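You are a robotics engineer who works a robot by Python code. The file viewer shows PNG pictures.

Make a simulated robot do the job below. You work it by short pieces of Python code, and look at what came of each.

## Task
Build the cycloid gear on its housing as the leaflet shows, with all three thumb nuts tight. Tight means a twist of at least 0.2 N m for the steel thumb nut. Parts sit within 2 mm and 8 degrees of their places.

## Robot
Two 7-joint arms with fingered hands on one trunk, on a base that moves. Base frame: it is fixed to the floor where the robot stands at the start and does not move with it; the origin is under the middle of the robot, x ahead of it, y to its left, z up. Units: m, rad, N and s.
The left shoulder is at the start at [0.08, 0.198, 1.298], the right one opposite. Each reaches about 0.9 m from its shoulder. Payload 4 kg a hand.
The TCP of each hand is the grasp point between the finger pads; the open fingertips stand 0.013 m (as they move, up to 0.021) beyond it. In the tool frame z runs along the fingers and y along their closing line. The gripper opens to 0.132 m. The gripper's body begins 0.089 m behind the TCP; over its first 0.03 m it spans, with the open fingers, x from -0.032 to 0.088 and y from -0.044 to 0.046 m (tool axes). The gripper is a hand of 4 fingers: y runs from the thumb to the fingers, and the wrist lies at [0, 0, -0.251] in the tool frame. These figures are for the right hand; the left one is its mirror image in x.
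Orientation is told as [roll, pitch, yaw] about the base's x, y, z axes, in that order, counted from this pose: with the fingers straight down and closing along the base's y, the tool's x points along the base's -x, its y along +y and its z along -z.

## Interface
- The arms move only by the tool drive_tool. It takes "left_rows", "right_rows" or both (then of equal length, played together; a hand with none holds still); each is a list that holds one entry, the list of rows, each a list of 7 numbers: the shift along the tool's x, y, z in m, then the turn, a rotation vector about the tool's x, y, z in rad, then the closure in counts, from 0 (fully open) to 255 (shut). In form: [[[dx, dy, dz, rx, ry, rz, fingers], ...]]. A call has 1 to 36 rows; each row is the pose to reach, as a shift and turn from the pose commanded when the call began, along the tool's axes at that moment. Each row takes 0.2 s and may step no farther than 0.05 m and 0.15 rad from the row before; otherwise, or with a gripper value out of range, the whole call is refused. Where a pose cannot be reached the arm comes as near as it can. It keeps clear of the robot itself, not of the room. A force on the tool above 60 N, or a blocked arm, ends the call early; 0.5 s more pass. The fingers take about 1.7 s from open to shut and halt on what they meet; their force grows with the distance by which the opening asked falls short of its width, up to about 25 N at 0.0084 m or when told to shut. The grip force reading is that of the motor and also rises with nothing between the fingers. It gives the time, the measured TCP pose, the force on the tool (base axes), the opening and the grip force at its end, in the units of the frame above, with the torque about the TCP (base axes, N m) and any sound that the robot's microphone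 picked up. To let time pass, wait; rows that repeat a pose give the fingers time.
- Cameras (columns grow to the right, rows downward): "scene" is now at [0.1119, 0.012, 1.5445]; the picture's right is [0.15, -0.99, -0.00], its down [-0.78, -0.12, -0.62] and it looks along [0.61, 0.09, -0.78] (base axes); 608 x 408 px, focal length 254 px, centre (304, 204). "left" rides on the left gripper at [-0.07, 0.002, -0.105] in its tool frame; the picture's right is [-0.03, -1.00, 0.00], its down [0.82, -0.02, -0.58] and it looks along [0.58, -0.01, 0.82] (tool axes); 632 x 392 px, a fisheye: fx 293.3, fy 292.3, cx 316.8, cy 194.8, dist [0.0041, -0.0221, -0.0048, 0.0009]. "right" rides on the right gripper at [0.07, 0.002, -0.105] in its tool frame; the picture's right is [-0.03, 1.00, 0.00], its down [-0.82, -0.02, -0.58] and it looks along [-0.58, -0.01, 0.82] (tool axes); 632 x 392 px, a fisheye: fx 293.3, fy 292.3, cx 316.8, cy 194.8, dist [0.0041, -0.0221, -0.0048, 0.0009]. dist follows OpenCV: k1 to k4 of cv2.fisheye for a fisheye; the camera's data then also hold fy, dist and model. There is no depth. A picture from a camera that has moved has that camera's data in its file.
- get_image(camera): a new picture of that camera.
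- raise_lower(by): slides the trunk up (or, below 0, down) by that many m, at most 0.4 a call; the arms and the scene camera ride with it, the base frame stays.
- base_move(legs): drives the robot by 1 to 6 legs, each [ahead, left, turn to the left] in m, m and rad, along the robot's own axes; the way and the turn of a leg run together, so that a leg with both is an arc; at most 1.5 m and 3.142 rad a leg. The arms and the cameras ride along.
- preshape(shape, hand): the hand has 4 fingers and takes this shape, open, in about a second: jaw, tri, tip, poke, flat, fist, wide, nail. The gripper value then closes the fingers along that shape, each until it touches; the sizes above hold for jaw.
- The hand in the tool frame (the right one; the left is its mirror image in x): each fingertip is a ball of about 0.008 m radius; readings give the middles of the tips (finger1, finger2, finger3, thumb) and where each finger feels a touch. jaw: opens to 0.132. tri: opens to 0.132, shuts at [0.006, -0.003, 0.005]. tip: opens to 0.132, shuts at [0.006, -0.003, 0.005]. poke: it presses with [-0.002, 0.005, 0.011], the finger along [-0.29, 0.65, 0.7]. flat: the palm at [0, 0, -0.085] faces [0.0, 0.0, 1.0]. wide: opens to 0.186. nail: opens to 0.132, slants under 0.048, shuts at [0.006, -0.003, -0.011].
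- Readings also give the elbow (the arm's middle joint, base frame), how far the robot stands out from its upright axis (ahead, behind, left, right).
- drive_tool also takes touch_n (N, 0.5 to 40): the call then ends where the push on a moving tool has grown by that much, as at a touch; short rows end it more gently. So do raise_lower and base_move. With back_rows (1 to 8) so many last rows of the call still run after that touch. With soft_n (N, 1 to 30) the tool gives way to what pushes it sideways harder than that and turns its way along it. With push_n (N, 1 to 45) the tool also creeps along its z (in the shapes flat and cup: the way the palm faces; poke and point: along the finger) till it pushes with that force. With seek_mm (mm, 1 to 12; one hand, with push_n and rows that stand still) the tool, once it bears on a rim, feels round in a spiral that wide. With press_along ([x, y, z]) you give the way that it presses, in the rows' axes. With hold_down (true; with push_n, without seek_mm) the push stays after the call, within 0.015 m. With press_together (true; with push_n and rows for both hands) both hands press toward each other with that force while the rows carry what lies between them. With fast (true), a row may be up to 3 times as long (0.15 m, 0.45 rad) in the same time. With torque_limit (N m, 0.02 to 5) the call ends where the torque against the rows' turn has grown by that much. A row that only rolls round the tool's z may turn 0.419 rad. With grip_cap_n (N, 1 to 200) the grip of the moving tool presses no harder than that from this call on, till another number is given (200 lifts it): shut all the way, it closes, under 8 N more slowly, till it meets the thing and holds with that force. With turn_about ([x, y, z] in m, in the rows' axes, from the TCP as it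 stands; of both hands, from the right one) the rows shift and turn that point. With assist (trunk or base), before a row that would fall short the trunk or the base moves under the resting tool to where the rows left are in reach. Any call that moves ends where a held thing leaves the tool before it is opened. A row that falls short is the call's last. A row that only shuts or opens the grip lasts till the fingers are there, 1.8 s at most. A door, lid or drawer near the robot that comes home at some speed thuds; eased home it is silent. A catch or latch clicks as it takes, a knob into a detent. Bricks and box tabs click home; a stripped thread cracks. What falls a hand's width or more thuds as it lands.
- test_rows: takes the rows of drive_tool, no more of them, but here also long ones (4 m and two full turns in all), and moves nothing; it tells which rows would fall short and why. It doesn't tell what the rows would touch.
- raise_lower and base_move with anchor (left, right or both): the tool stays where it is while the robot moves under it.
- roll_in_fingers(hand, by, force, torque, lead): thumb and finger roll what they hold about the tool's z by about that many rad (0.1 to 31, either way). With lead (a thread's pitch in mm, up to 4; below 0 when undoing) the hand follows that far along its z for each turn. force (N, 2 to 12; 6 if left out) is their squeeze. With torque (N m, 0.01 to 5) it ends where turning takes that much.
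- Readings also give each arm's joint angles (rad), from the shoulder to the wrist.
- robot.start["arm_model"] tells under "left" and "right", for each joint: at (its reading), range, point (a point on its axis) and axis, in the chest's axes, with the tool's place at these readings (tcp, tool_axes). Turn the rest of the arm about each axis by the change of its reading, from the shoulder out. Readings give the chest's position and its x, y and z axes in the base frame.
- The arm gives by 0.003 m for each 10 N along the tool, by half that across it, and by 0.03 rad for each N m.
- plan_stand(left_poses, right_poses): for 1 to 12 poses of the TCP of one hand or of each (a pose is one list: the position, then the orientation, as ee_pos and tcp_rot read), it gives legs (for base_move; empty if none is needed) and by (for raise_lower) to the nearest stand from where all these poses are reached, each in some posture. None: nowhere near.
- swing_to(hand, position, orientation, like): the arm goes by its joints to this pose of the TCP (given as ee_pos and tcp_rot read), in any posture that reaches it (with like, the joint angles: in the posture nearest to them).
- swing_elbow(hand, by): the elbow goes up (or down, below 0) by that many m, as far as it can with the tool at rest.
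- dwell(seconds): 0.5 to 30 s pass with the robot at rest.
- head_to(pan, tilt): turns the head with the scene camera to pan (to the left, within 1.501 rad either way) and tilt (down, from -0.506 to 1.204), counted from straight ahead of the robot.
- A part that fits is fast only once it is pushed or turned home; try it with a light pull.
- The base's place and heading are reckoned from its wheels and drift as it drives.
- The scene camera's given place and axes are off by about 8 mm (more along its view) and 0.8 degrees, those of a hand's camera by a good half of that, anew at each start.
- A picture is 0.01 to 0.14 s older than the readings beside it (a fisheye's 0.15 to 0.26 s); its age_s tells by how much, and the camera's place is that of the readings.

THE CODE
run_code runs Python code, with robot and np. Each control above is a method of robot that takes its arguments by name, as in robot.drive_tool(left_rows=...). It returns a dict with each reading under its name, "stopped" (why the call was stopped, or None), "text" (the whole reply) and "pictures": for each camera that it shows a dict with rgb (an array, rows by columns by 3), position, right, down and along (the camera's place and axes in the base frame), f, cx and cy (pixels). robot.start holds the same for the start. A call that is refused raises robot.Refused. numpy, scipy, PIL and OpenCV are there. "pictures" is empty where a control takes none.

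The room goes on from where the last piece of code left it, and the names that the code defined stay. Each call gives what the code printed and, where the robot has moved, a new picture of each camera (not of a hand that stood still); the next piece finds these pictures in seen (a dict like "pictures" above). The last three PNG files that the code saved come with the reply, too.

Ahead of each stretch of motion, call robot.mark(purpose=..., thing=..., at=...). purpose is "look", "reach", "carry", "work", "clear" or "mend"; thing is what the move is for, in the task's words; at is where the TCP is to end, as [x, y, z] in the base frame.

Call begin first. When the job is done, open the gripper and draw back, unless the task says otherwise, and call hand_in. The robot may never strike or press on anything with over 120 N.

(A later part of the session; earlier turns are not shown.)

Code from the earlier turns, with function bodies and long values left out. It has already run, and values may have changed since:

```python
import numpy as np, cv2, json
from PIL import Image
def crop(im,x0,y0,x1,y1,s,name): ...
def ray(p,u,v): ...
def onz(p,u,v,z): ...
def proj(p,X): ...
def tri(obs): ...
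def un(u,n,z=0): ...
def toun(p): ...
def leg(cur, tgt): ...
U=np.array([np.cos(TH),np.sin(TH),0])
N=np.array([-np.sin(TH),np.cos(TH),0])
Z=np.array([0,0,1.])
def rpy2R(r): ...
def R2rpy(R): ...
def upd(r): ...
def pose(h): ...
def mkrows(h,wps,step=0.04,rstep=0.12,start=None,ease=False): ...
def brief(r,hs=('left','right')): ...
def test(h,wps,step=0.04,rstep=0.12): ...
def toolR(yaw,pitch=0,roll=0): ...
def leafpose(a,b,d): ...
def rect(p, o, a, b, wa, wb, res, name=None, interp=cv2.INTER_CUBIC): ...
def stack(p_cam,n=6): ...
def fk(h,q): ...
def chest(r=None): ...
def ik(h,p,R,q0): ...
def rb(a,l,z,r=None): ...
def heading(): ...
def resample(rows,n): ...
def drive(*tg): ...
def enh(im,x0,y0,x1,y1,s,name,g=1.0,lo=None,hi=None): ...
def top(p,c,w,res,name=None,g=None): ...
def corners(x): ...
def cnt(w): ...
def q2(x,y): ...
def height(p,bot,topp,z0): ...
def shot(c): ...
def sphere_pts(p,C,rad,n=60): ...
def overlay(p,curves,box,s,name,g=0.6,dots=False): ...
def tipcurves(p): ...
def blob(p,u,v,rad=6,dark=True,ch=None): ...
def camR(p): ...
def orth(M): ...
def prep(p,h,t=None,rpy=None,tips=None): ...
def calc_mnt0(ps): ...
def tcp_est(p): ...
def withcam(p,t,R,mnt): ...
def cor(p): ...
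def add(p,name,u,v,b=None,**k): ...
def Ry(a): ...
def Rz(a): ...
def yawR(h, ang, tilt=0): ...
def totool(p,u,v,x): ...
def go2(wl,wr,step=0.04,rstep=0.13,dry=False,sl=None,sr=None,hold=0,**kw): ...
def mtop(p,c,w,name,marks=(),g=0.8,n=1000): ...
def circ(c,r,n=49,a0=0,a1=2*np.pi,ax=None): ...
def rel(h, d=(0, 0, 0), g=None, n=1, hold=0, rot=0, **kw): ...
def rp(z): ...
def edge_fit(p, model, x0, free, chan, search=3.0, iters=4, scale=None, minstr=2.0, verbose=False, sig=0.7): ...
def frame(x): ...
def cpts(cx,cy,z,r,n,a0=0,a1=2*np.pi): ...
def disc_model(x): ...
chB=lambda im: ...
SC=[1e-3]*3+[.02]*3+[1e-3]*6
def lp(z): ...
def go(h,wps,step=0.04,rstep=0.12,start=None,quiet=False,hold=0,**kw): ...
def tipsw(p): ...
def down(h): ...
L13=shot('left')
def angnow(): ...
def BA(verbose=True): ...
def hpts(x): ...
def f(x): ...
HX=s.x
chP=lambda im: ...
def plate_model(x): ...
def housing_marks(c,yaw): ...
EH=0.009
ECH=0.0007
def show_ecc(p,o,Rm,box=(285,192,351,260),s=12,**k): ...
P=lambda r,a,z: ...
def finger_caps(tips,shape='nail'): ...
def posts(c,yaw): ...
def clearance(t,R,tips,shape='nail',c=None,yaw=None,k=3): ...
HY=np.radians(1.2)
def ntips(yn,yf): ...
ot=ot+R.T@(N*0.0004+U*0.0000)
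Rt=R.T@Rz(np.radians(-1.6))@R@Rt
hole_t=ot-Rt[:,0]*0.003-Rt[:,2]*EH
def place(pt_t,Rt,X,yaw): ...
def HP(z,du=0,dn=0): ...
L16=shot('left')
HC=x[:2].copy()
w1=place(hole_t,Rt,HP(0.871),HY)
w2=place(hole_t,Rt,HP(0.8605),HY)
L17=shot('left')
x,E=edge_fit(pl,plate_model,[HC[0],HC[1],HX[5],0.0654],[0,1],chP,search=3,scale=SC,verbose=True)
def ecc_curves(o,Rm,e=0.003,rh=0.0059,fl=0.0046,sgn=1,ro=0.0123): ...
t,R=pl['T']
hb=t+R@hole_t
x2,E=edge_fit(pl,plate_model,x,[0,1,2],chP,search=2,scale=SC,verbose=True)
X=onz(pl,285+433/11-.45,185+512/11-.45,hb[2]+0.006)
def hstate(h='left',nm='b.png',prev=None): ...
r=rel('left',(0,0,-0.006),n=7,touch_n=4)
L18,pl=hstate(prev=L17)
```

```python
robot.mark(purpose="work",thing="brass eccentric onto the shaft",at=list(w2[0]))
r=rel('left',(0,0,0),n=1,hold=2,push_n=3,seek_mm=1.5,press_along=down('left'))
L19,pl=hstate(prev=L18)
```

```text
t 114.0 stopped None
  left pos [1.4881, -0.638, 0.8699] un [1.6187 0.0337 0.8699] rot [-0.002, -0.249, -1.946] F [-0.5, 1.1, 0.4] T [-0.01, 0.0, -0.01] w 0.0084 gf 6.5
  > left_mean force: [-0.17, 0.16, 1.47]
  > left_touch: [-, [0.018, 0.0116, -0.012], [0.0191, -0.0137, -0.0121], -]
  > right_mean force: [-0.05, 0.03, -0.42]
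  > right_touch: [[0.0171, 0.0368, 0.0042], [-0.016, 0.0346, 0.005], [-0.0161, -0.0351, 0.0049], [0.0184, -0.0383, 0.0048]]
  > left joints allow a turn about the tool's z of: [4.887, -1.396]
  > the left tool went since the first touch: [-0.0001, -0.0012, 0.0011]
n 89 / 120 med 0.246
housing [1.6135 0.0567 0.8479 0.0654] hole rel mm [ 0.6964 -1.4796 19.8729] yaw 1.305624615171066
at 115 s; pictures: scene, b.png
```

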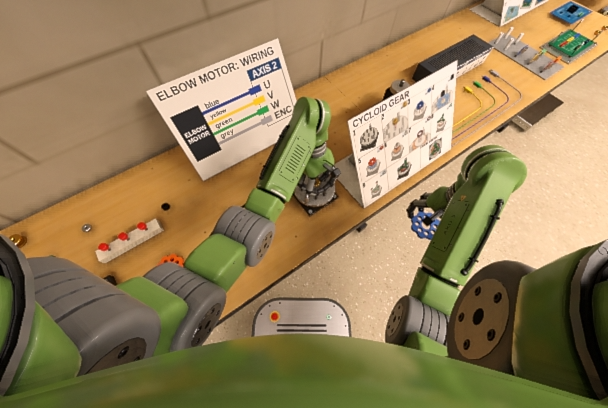

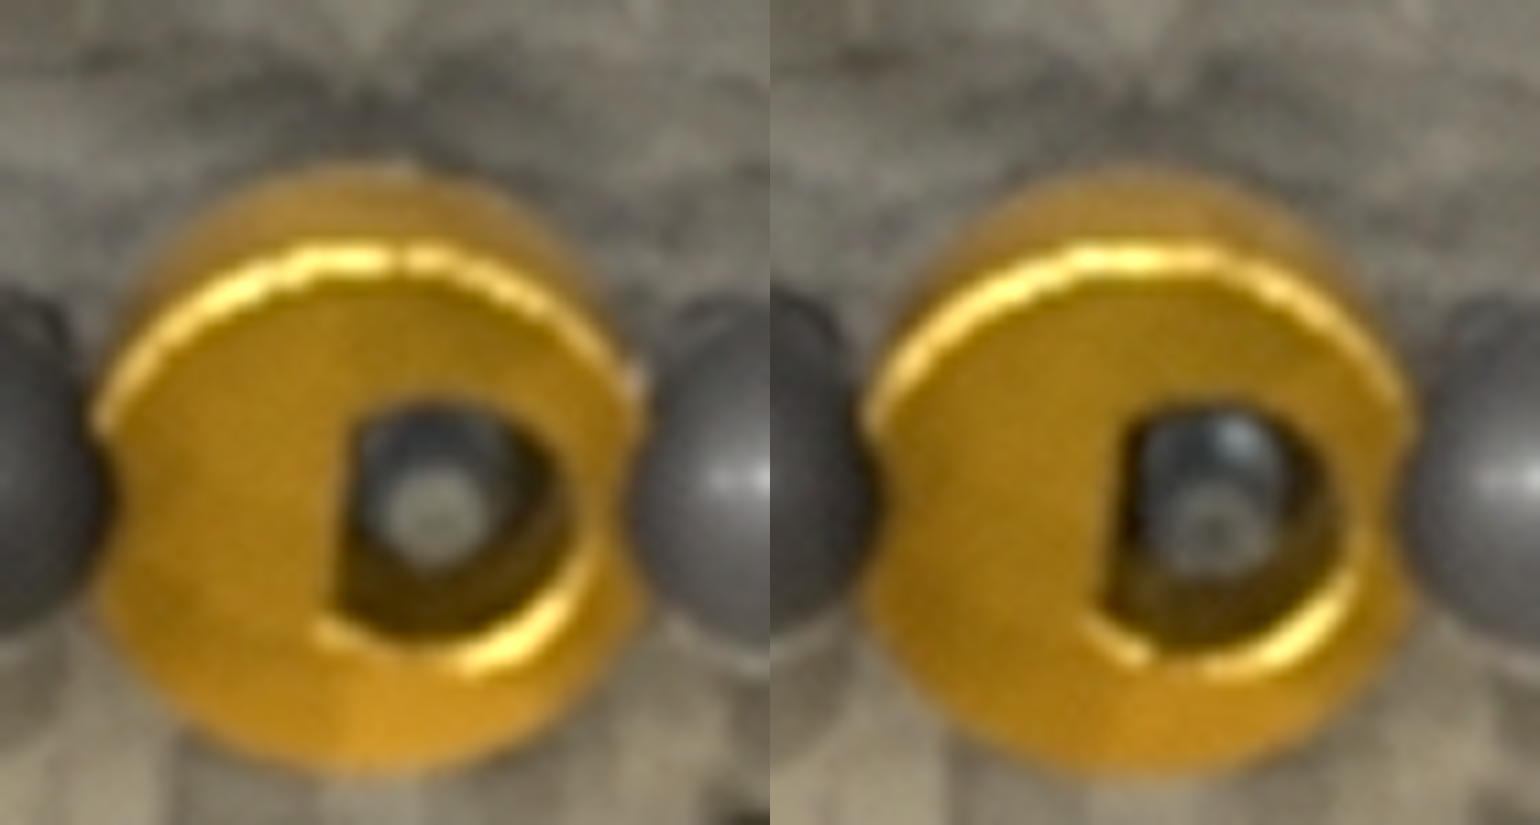

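```python
HC=np.array([1.6135,0.0567]);HZ=0.848
zb=toun(pl['T'][0]+pl['T'][1]@hole_t)[2]
W=[place(hole_t,Rt,HP(zb),HY)+(None,0.0006)]+[place(hole_t,Rt,HP(zb),HY+np.radians(a))+(None,) for a in np.arange(0.75,6.1,0.75)]
r=go('left',W,start=pl['T'],hold=2,push_n=2.5,press_along=down('left'))
L20,pl=hstate(prev=L19)
```

```text
t 119.8 stopped None
  left pos [1.4892, -0.6366, 0.8676] un [1.6192 0.0355 0.8676] rot [0.008, -0.243, -1.843] F [-2.3, 0.7, 2.7] T [-0.1, -0.2, -0.04] w 0.0083 gf 6.7
  > left_mean force: [-1.72, -0.06, 2.39]
  > left_touch: [[-0.0169, 0.0392, -0.0188], [0.0182, 0.0124, -0.0125], [0.0184, -0.0136, -0.0117], -]
  > right_mean force: [-0.1, 0.11, -0.69]
  > right_touch: [[0.0168, 0.0368, 0.0055], [-0.0155, 0.0348, 0.0055], [-0.0155, -0.0353, 0.0053], [0.017, -0.0379, 0.0049]]
  > left joints allow a turn about the tool's z of: [5.061, -1.222]
n 81 / 120 med 0.232
housing [1.6136 0.0571 0.8477 0.0654] hole rel mm [-0.0886 -0.0027 17.8519] yaw 7.358178770517688
at 120 s; pictures: scene, left, b.png
```

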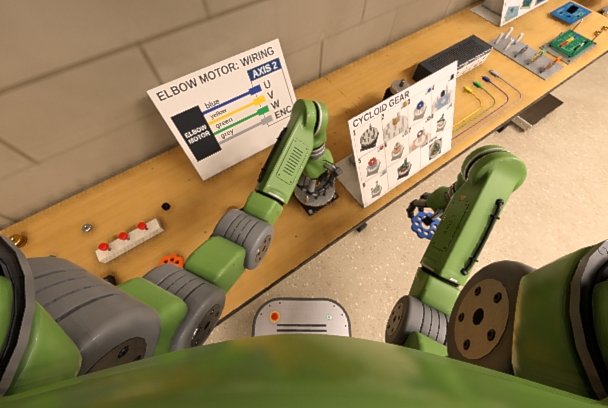

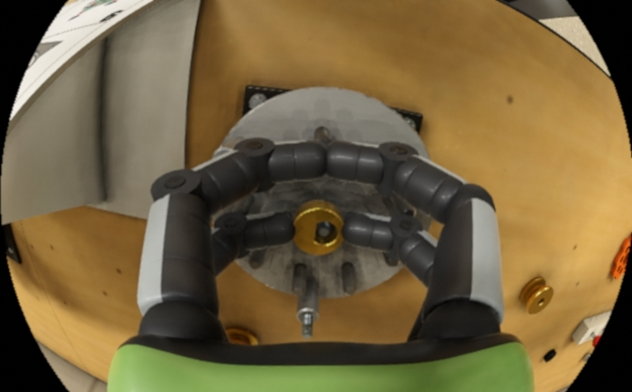

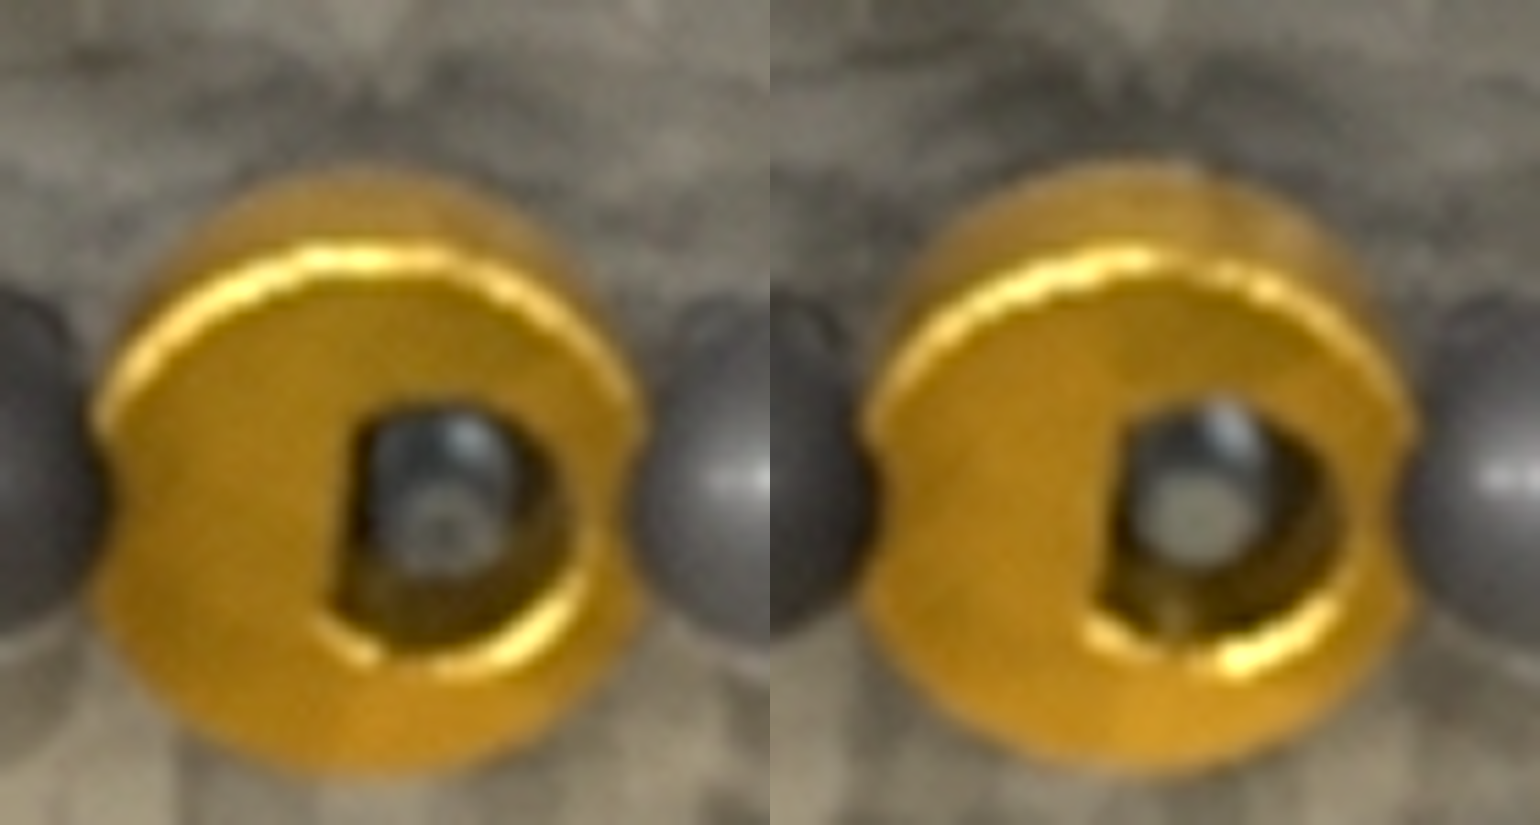

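```python
t,R=pl['T'];X=toun(t+R@np.array([-0.0169,0.0392,-0.0188]));print('touch rel',(X-np.r_[1.6136,0.0571,0.8477])*1000, 'stud',55.4*np.cos(np.radians(-28.8)),55.4*np.sin(np.radians(-28.8)))
print(L20['tips']);HC=np.array([1.6136,0.0571])
print(clearance(t,R,L20['tips'],k=5))
a=top(pl,t+R@ot,0.03,0.00004,None,g=0.7);b=top(cor(L13),cor(L13)['T'][0]+cor(L13)['T'][1]@ot,0.03,0.00004,None,g=0.7);Image.fromarray(np.hstack([a,b])).save('b.png')
overlay(pl,[proj(pl,c) for c in housing_marks(HC,HY)],(190,90,450,345),5,'a.png')
```

```text
touch rel [ 46.7562 -26.8996  42.6128] stud 48.54739007443004 -26.68915354523503
[[-0.018   0.0028 -0.0122]
 [ 0.0179  0.0175 -0.0119]
 [ 0.0179 -0.0184 -0.0119]
 [-0.0178 -0.0079 -0.0114]]
[(2.8, 'stud330'), (4.3, 'pin0'), (4.9, 'pin280'), (5.9, 'pin200'), (9.3, 'off330')]
at 120 s; pictures: b.png, a.png
```

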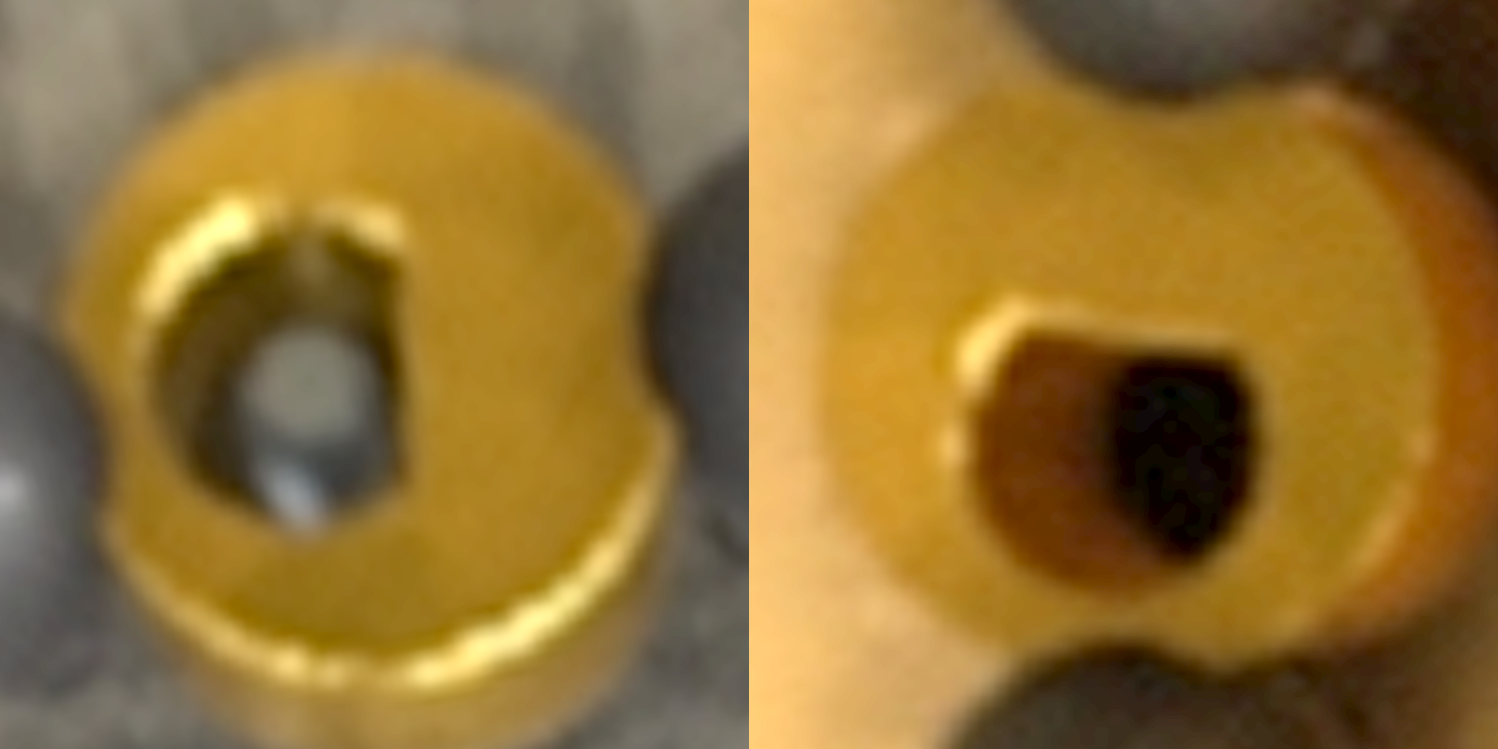

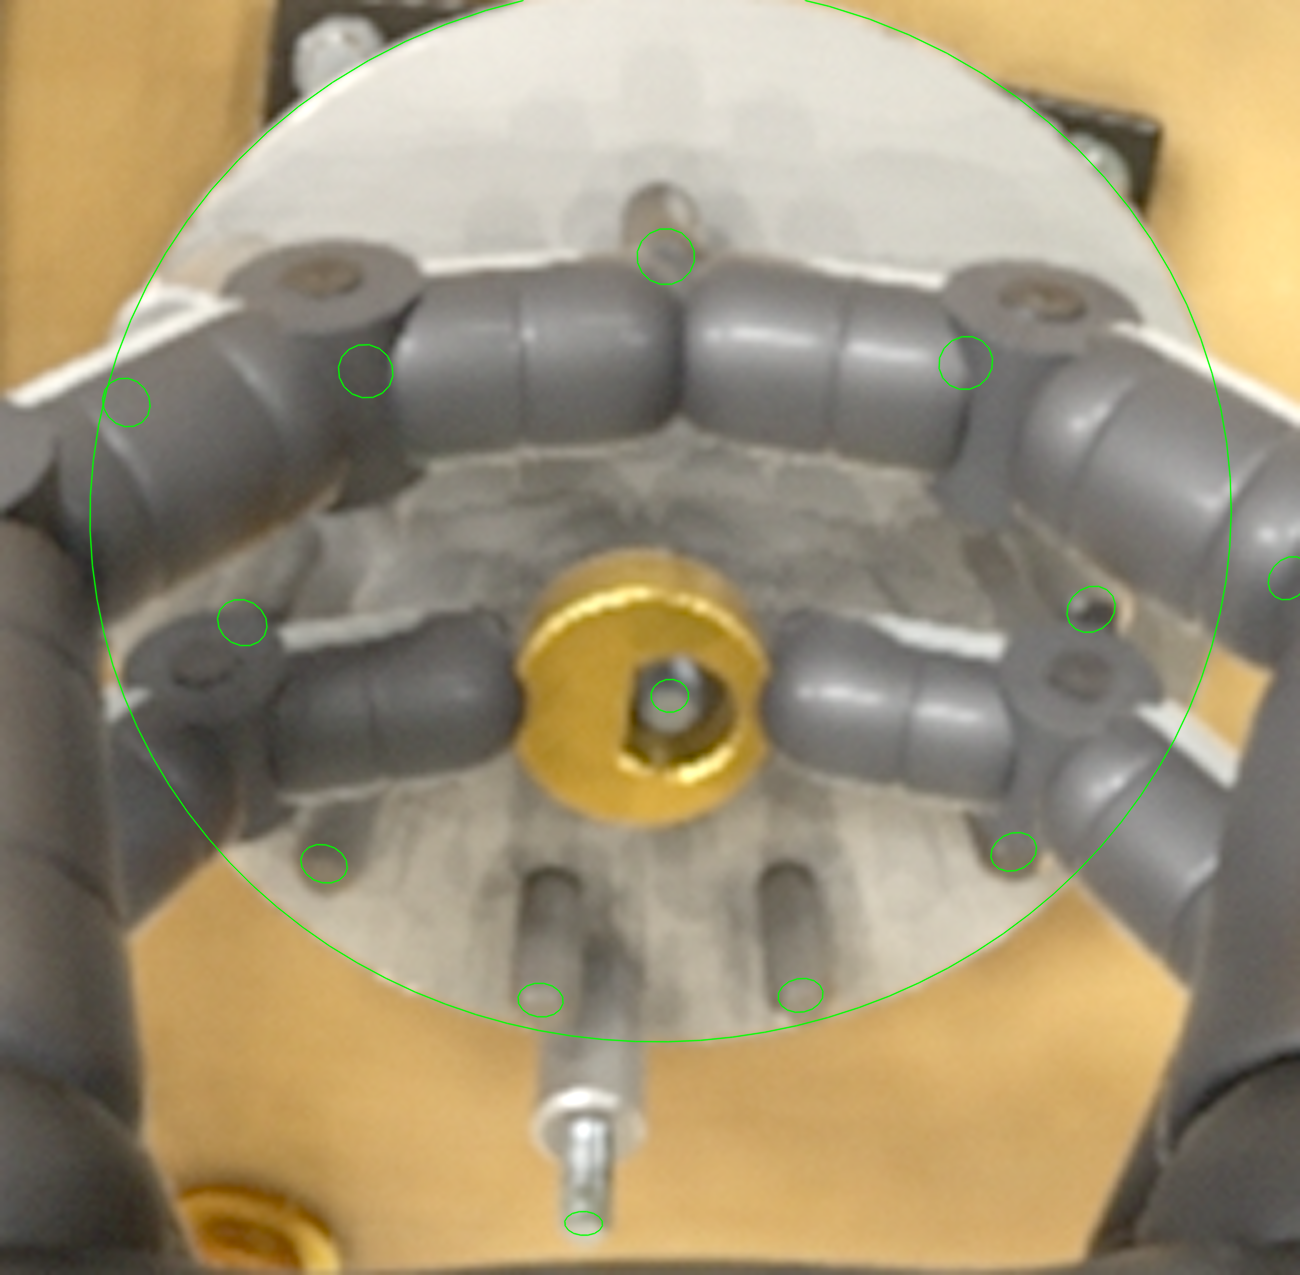

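```python
PIN=np.array([0.018,0,-0.012])
def about(T,pt_t,Rw=None,Rtool=None,d=(0,0,0)):
    t,R=T;X=t+R@pt_t;R2=R.copy()
    if Rw is not None: R2=Rw@R2
    if Rtool is not None: R2=R2@Rtool
    return X+un(*d)-R2@pt_t,R2
T0=pl['T'];T1=about(T0,hole_t,Rw=Rz(np.radians(-1.5)))
W=[about(T1,PIN,Rtool=Ry(-np.radians(a)))+(None,) for a in (1,2,3,4,5)]
Tt=about(T1,PIN,Rtool=Ry(-np.radians(25)));test('left',[Tt+(None,)])
r=go('left',W,start=T0,hold=4,push_n=3,press_along=down('left'))
L21,pl=hstate(prev=L20);print(L21['tips'])
```

```text
4 every row is in reach
left fingertips at the last pose, as now bent (base frame): [[1.491, -0.644, 0.897], [1.513, -0.622, 0.875], [1.478, -0.611, 0.875], [1.48, -0.642, 0.897]]
t 125.0 stopped None
  left pos [1.4886, -0.6354, 0.8702] un [1.6181 0.0363 0.8702] rot [0.001, -0.327, -1.865] F [0.4, 1.7, 2.3] T [0.01, -0.11, 0.07] w 0.0084 gf 6.0
  > left_mean force: [0.49, 1.07, 3.4]
  > left_touch: [-, [0.0177, 0.0118, -0.0126], [0.0182, -0.0129, -0.0121], -]
  > right_mean force: [-0.17, 0.01, -0.4]
  > right_touch: [[0.0174, 0.0366, 0.005], [-0.0163, 0.0349, 0.0047], [-0.016, -0.0364, 0.0045], [0.0171, -0.0378, 0.0057]]
  > left joints allow a turn about the tool's z of: [4.887, -1.222]
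n 82 / 120 med 0.25
housing [1.6121 0.0567 0.848  0.0654] hole rel mm [ 0.1623  0.1963 17.7696] yaw 5.958181298223749
[[-0.018   0.0028 -0.0122]
 [ 0.0179  0.0175 -0.0119]
 [ 0.0179 -0.0184 -0.0119]
 [-0.0178 -0.0079 -0.0114]]
at 126 s; pictures: scene, left, b.png
```

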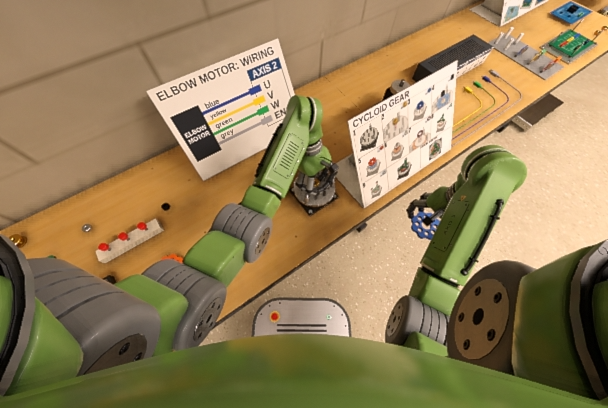

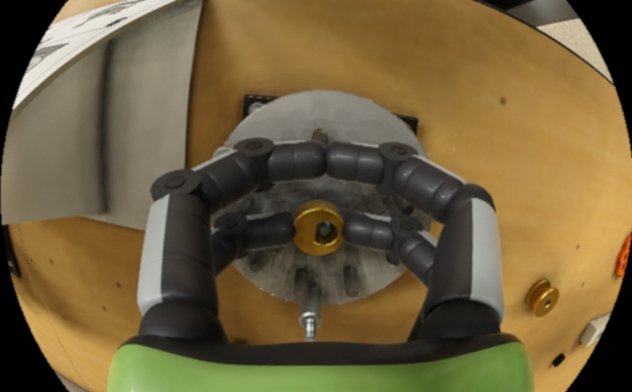

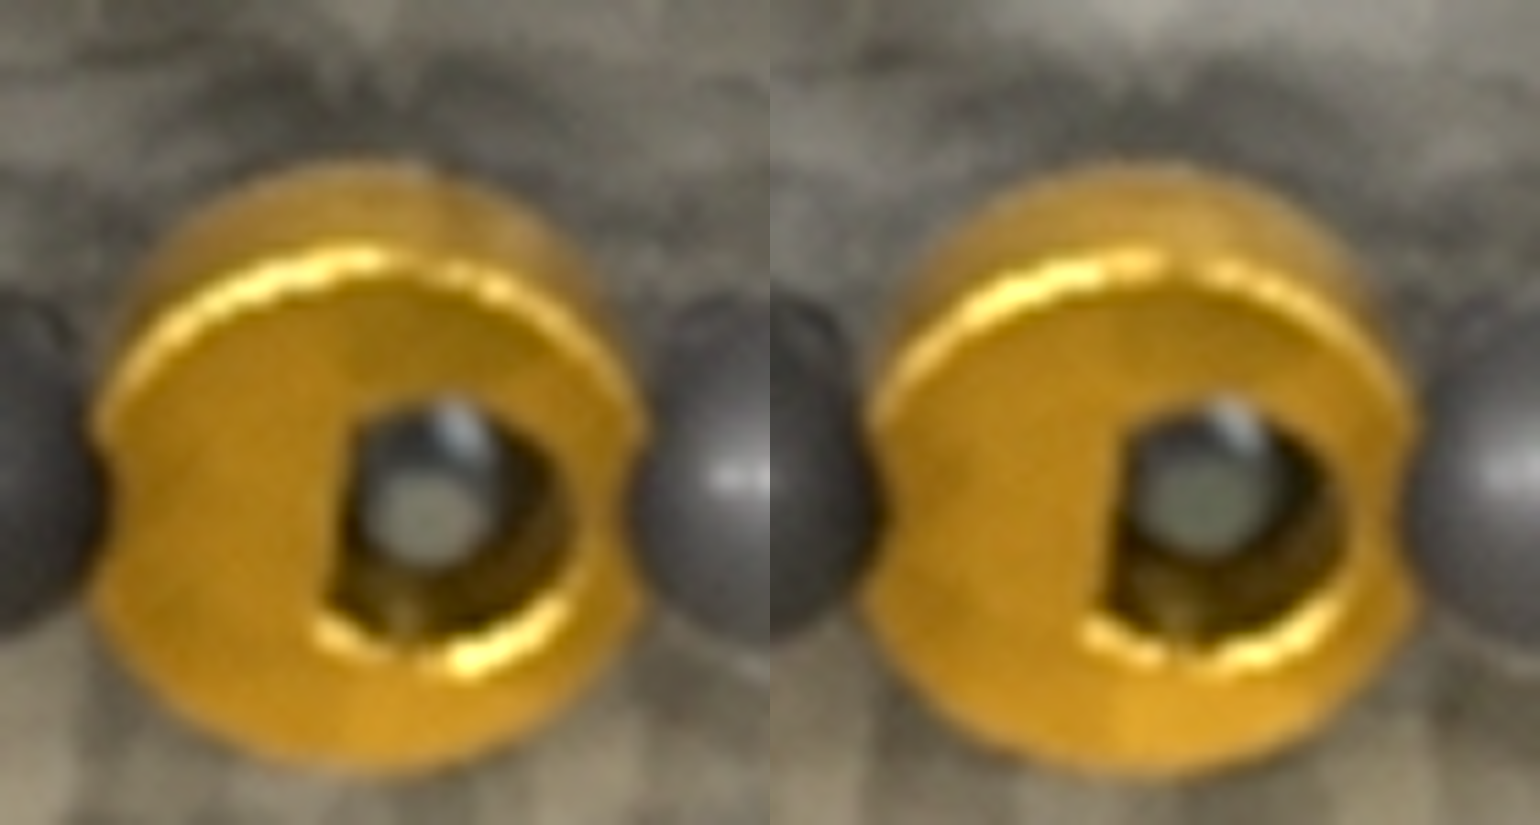

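```python
T0=pl['T']
W=[about(T0,PIN,d=(0,-0.0004,0.0003))+(None,)]*3+[about(T0,PIN,Rtool=Ry(-np.radians(a)),d=(0,-0.0008,0.0003))+(None,) for a in (2,4,6,8,10)]
r=go('left',W,start=T0,hold=3,grip_cap_n=2)
L22,pl=hstate(prev=L21);print(L22['tips'])
t,R=pl['T'];print('pinch',toun(t+R@PIN))
```

```text
t 130.3 stopped None
  left pos [1.4889, -0.637, 0.8737] un [1.6191 0.035  0.8737] rot [0.002, -0.506, -1.865] F [0.5, 2.9, 3.6] T [0.02, -0.15, 0.05] w 0.0089 gf 2.2
  > left_mean force: [0.13, 2.31, 2.75]
  > left_touch: [-, [0.0178, 0.0279, -0.0104], [0.0185, -0.0137, -0.0109], -]
  > right_mean force: [0.21, 0.2, -0.32]
  > right_touch: [[0.0168, 0.0368, 0.0038], [-0.0161, 0.035, 0.0052], [-0.0161, -0.0366, 0.0049], [0.0169, -0.0383, 0.0056]]
  > left joints allow a turn about the tool's z of: [4.887, -1.222]
n 81 / 120 med 0.246
housing [1.6131 0.0569 0.848  0.0654] hole rel mm [ 0.2444 -2.496  17.8752] yaw 6.077580524248385
[[-0.0188  0.0044 -0.0113]
 [ 0.0179  0.0175 -0.0119]
 [ 0.0185 -0.0199 -0.0111]
 [-0.0185 -0.0086 -0.011 ]]
pinch [1.6163 0.0557 0.8754]
at 131 s; pictures: scene, left, b.png
```

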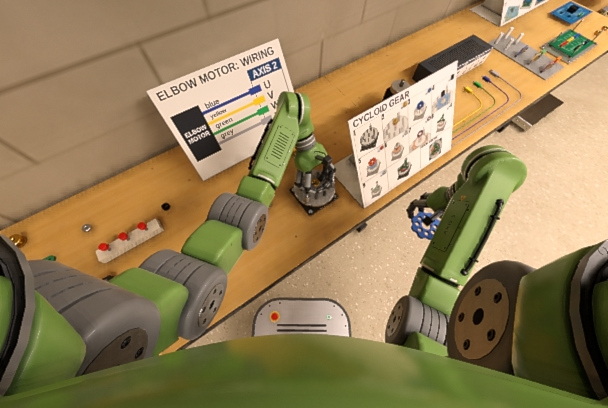

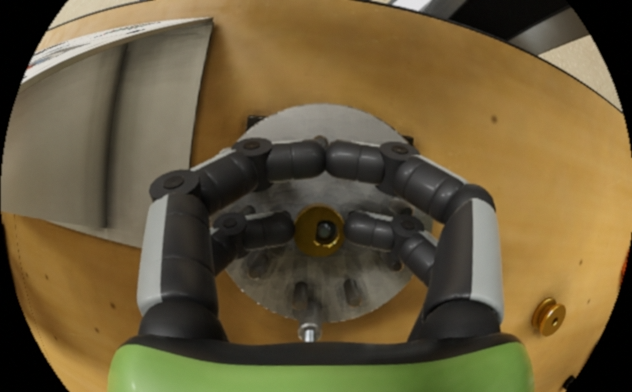

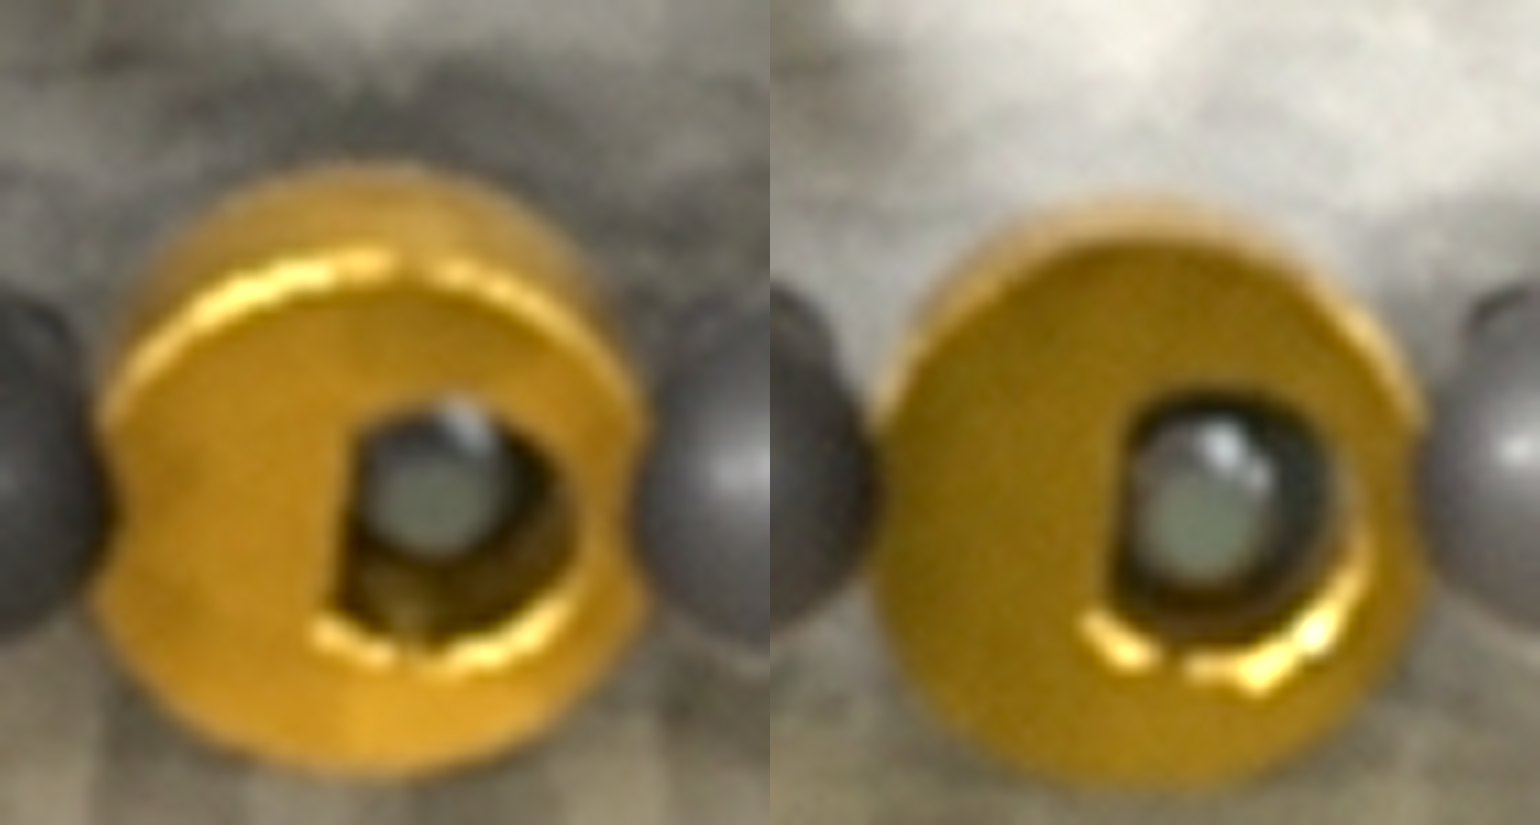

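```python
T0=pl['T']
W=[about(T0,PIN,Rtool=Ry(-np.radians(a)),d=(0,0.0008*a/9,0.0002))+(None,) for a in (2.25,4.5,6.75,9)]
r=go('left',W,start=T0,hold=2)
L23,pl=hstate(prev=L22,nm='a.png');print(L23['tips'])
t,R=pl['T'];print('pinch',toun(t+R@PIN))
```

```text
t 134.8 stopped None
  left pos [1.4896, -0.638, 0.8783] un [1.6201 0.0343 0.8783] rot [-0.003, -0.664, -1.865] F [-1.0, 2.3, 1.5] T [0.03, -0.04, 0.05] w 0.0088 gf 1.8
  > left_mean force: [-0.24, 1.72, 0.8]
  > left_touch: [-, [0.0186, 0.0261, -0.0095], [0.0189, -0.0127, -0.0107], -]
  > right_mean force: [0.13, 0.11, -0.36]
  > right_touch: [[0.0173, 0.0364, 0.0049], [-0.0166, 0.0348, 0.0052], [-0.0161, -0.0363, 0.0045], [0.0173, -0.0381, 0.005]]
  > left joints allow a turn about the tool's z of: [4.712, -1.396]
n 80 / 120 med 0.253
housing [1.6133 0.0564 0.8484 0.0654] hole rel mm [ 1.122  -3.3732 18.5644] yaw 6.074613041912371
[[-0.0188  0.0044 -0.0113]
 [ 0.0179  0.0175 -0.0119]
 [ 0.0185 -0.0199 -0.0111]
 [-0.0185 -0.0086 -0.011 ]]
pinch [1.6172 0.0558 0.8763]
at 135 s; pictures: scene, left, a.png
```

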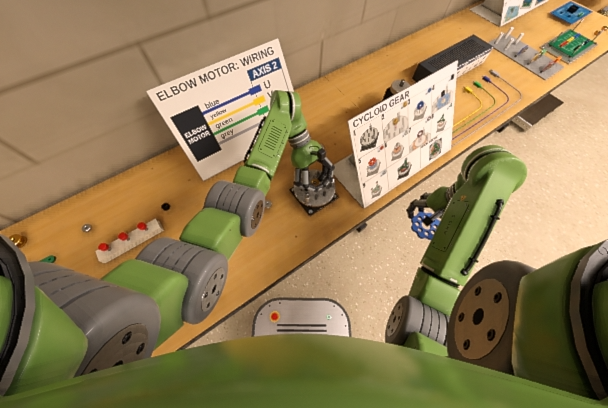

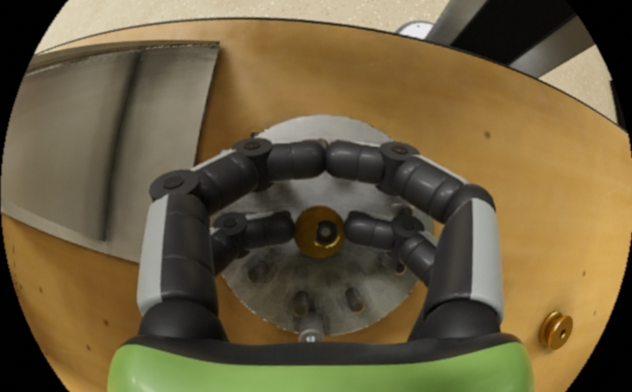

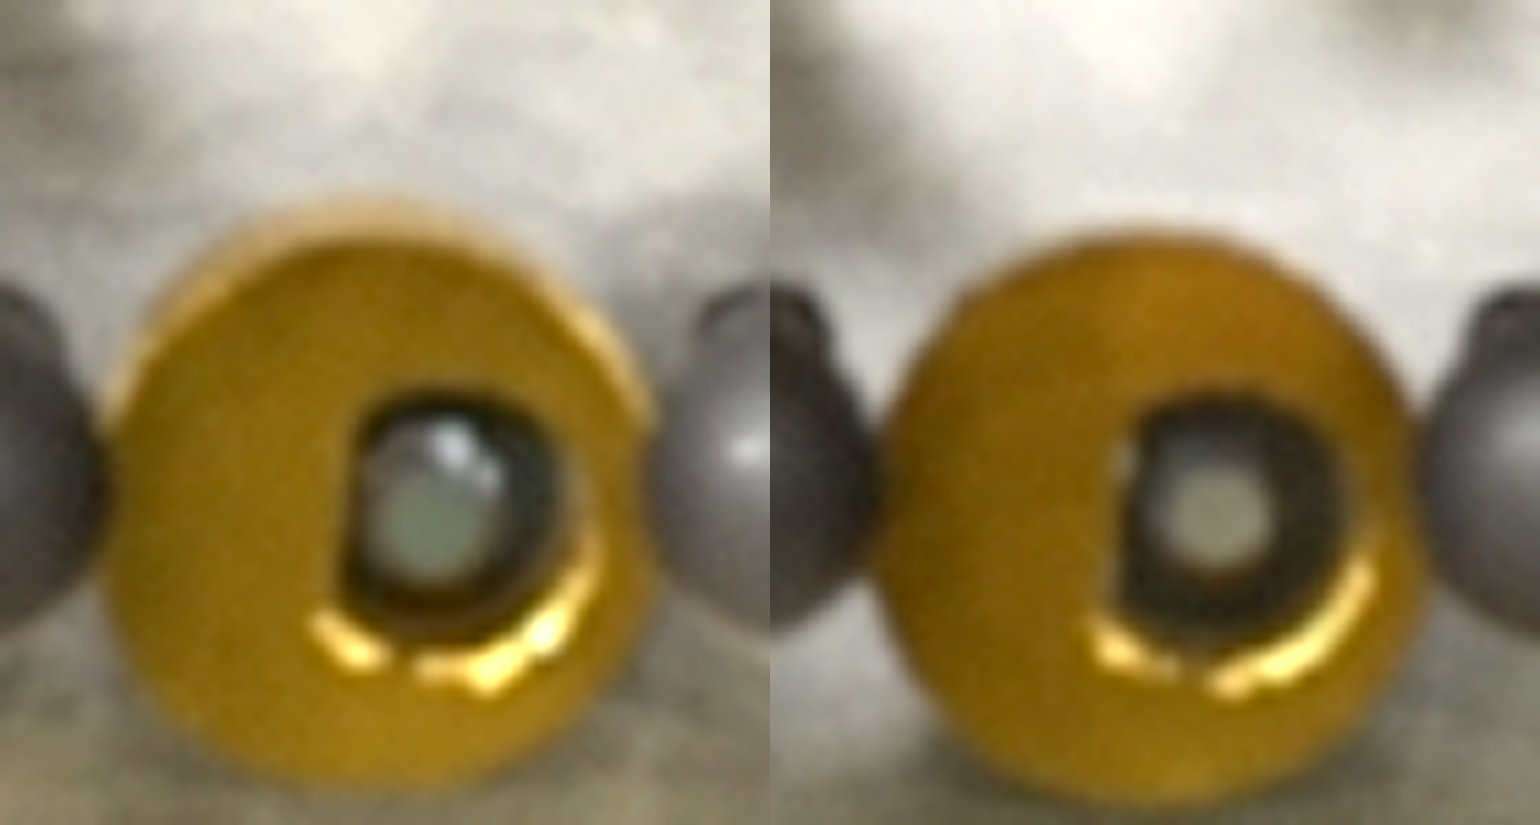

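```python
robot.mark(purpose="clear",thing="brass eccentric",at=list(pl['T'][0]))
r=rel('left',(0,0,0),g=cnt(0.029),n=1,hold=2)
L24,pl=hstate(prev=L23,nm='a.png');print(L24['tips'])
```

```text
t 138.0 stopped None
  left pos [1.4896, -0.6372, 0.8786] un [1.6198 0.0351 0.8786] rot [0.001, -0.663, -1.867] F [-1.9, 2.6, 3.8] T [0.03, -0.09, 0.11] w 0.029 gf 0.0
  > left_mean force: [-1.32, 2.01, 1.77]
  > left_touch: [-, [0.0182, 0.0382, -0.0074], -, -]
  > right_mean force: [0.04, -0.15, -0.3]
  > right_touch: [[0.0171, 0.0371, 0.005], [-0.0165, 0.0347, 0.0053], [-0.0171, -0.0363, 0.0049], [0.017, -0.0378, 0.0048]]
  > left joints allow a turn about the tool's z of: [4.712, -1.396]
n 84 / 120 med 0.253
housing [1.6134 0.0567 0.848  0.0654] hole rel mm [ 0.933  -3.1156 19.5073] yaw 6.150539065868604
[[-0.0177  0.0234 -0.0107]
 [ 0.018   0.0226 -0.0108]
 [ 0.0179 -0.0225 -0.0102]
 [-0.0186 -0.022  -0.0112]]
at 138 s; pictures: scene, left, a.png
```

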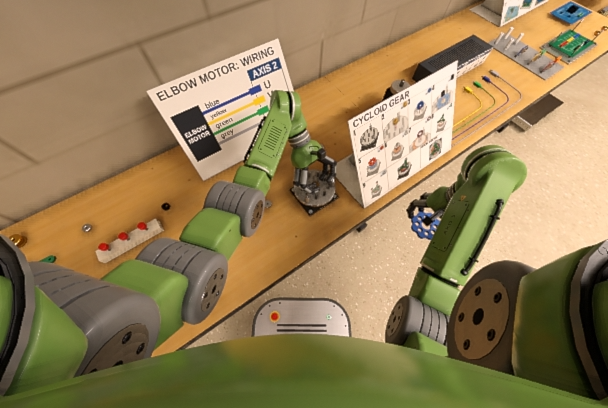

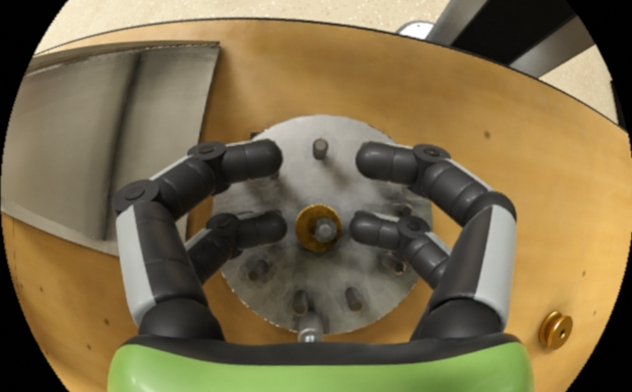

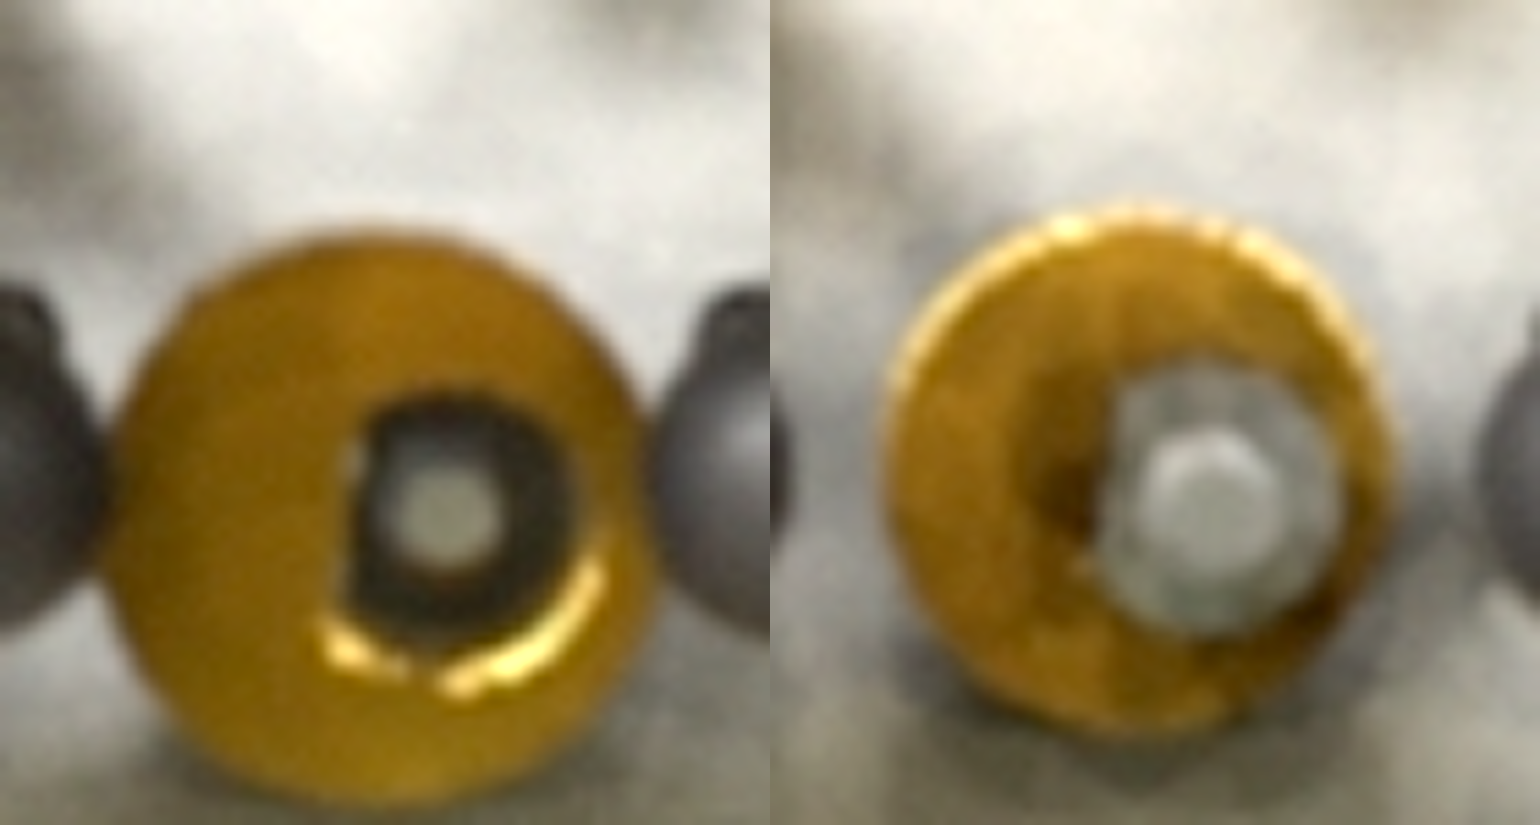

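```python
chY=lambda im:im[...,0]-im[...,2]
def ring_model(x):
    P,Q=cpts(x[0],x[1],x[2],x[3],60);T=np.array([U,N,Z]);return P@T,Q@T,np.zeros(len(P))
q=cor(L23);z=0.8763;c=toun(onz(q,285+(1152-770)/11-.45,185+517/11-.45,z))
xa,E=edge_fit(q,ring_model,[*c,0.0123],[0,1,3],chY,scale=SC,verbose=True);print(xa)
q=cor(L24);z=0.857;c=toun(onz(q,285+(1142-770)/11-.45,185+470/11-.45,z))
xb_,E=edge_fit(q,ring_model,[*c,0.0123],[0,1,3],chY,scale=SC,verbose=True);print(xb_,(xb_[:2]-[1.6134,0.0567])*1000)
HC=np.array([1.6134,0.0567])
mtop(q,HP(0.8672),0.04,'a.png',[circ(HP(0.8672),0.0055),HP(0.8672),circ(un(*xb_[:3]),xb_[3])],g=0.9)
HX[4]=0.870;HX[5]=0.848;HX[7]=0.8905;HX[8]=0.875
overlay(q,[proj(q,c) for c in housing_marks(HC,HY)],(200,105,440,350),5,'b.png',g=0.8)
```

```text
n 54 / 60 med 0.148
[1.6162 0.057  0.8763 0.0121]
n 60 / 60 med 0.188
[1.6164 0.0566 0.857  0.0126] [ 2.9513 -0.0583]
at 138 s; pictures: a.png, b.png
```

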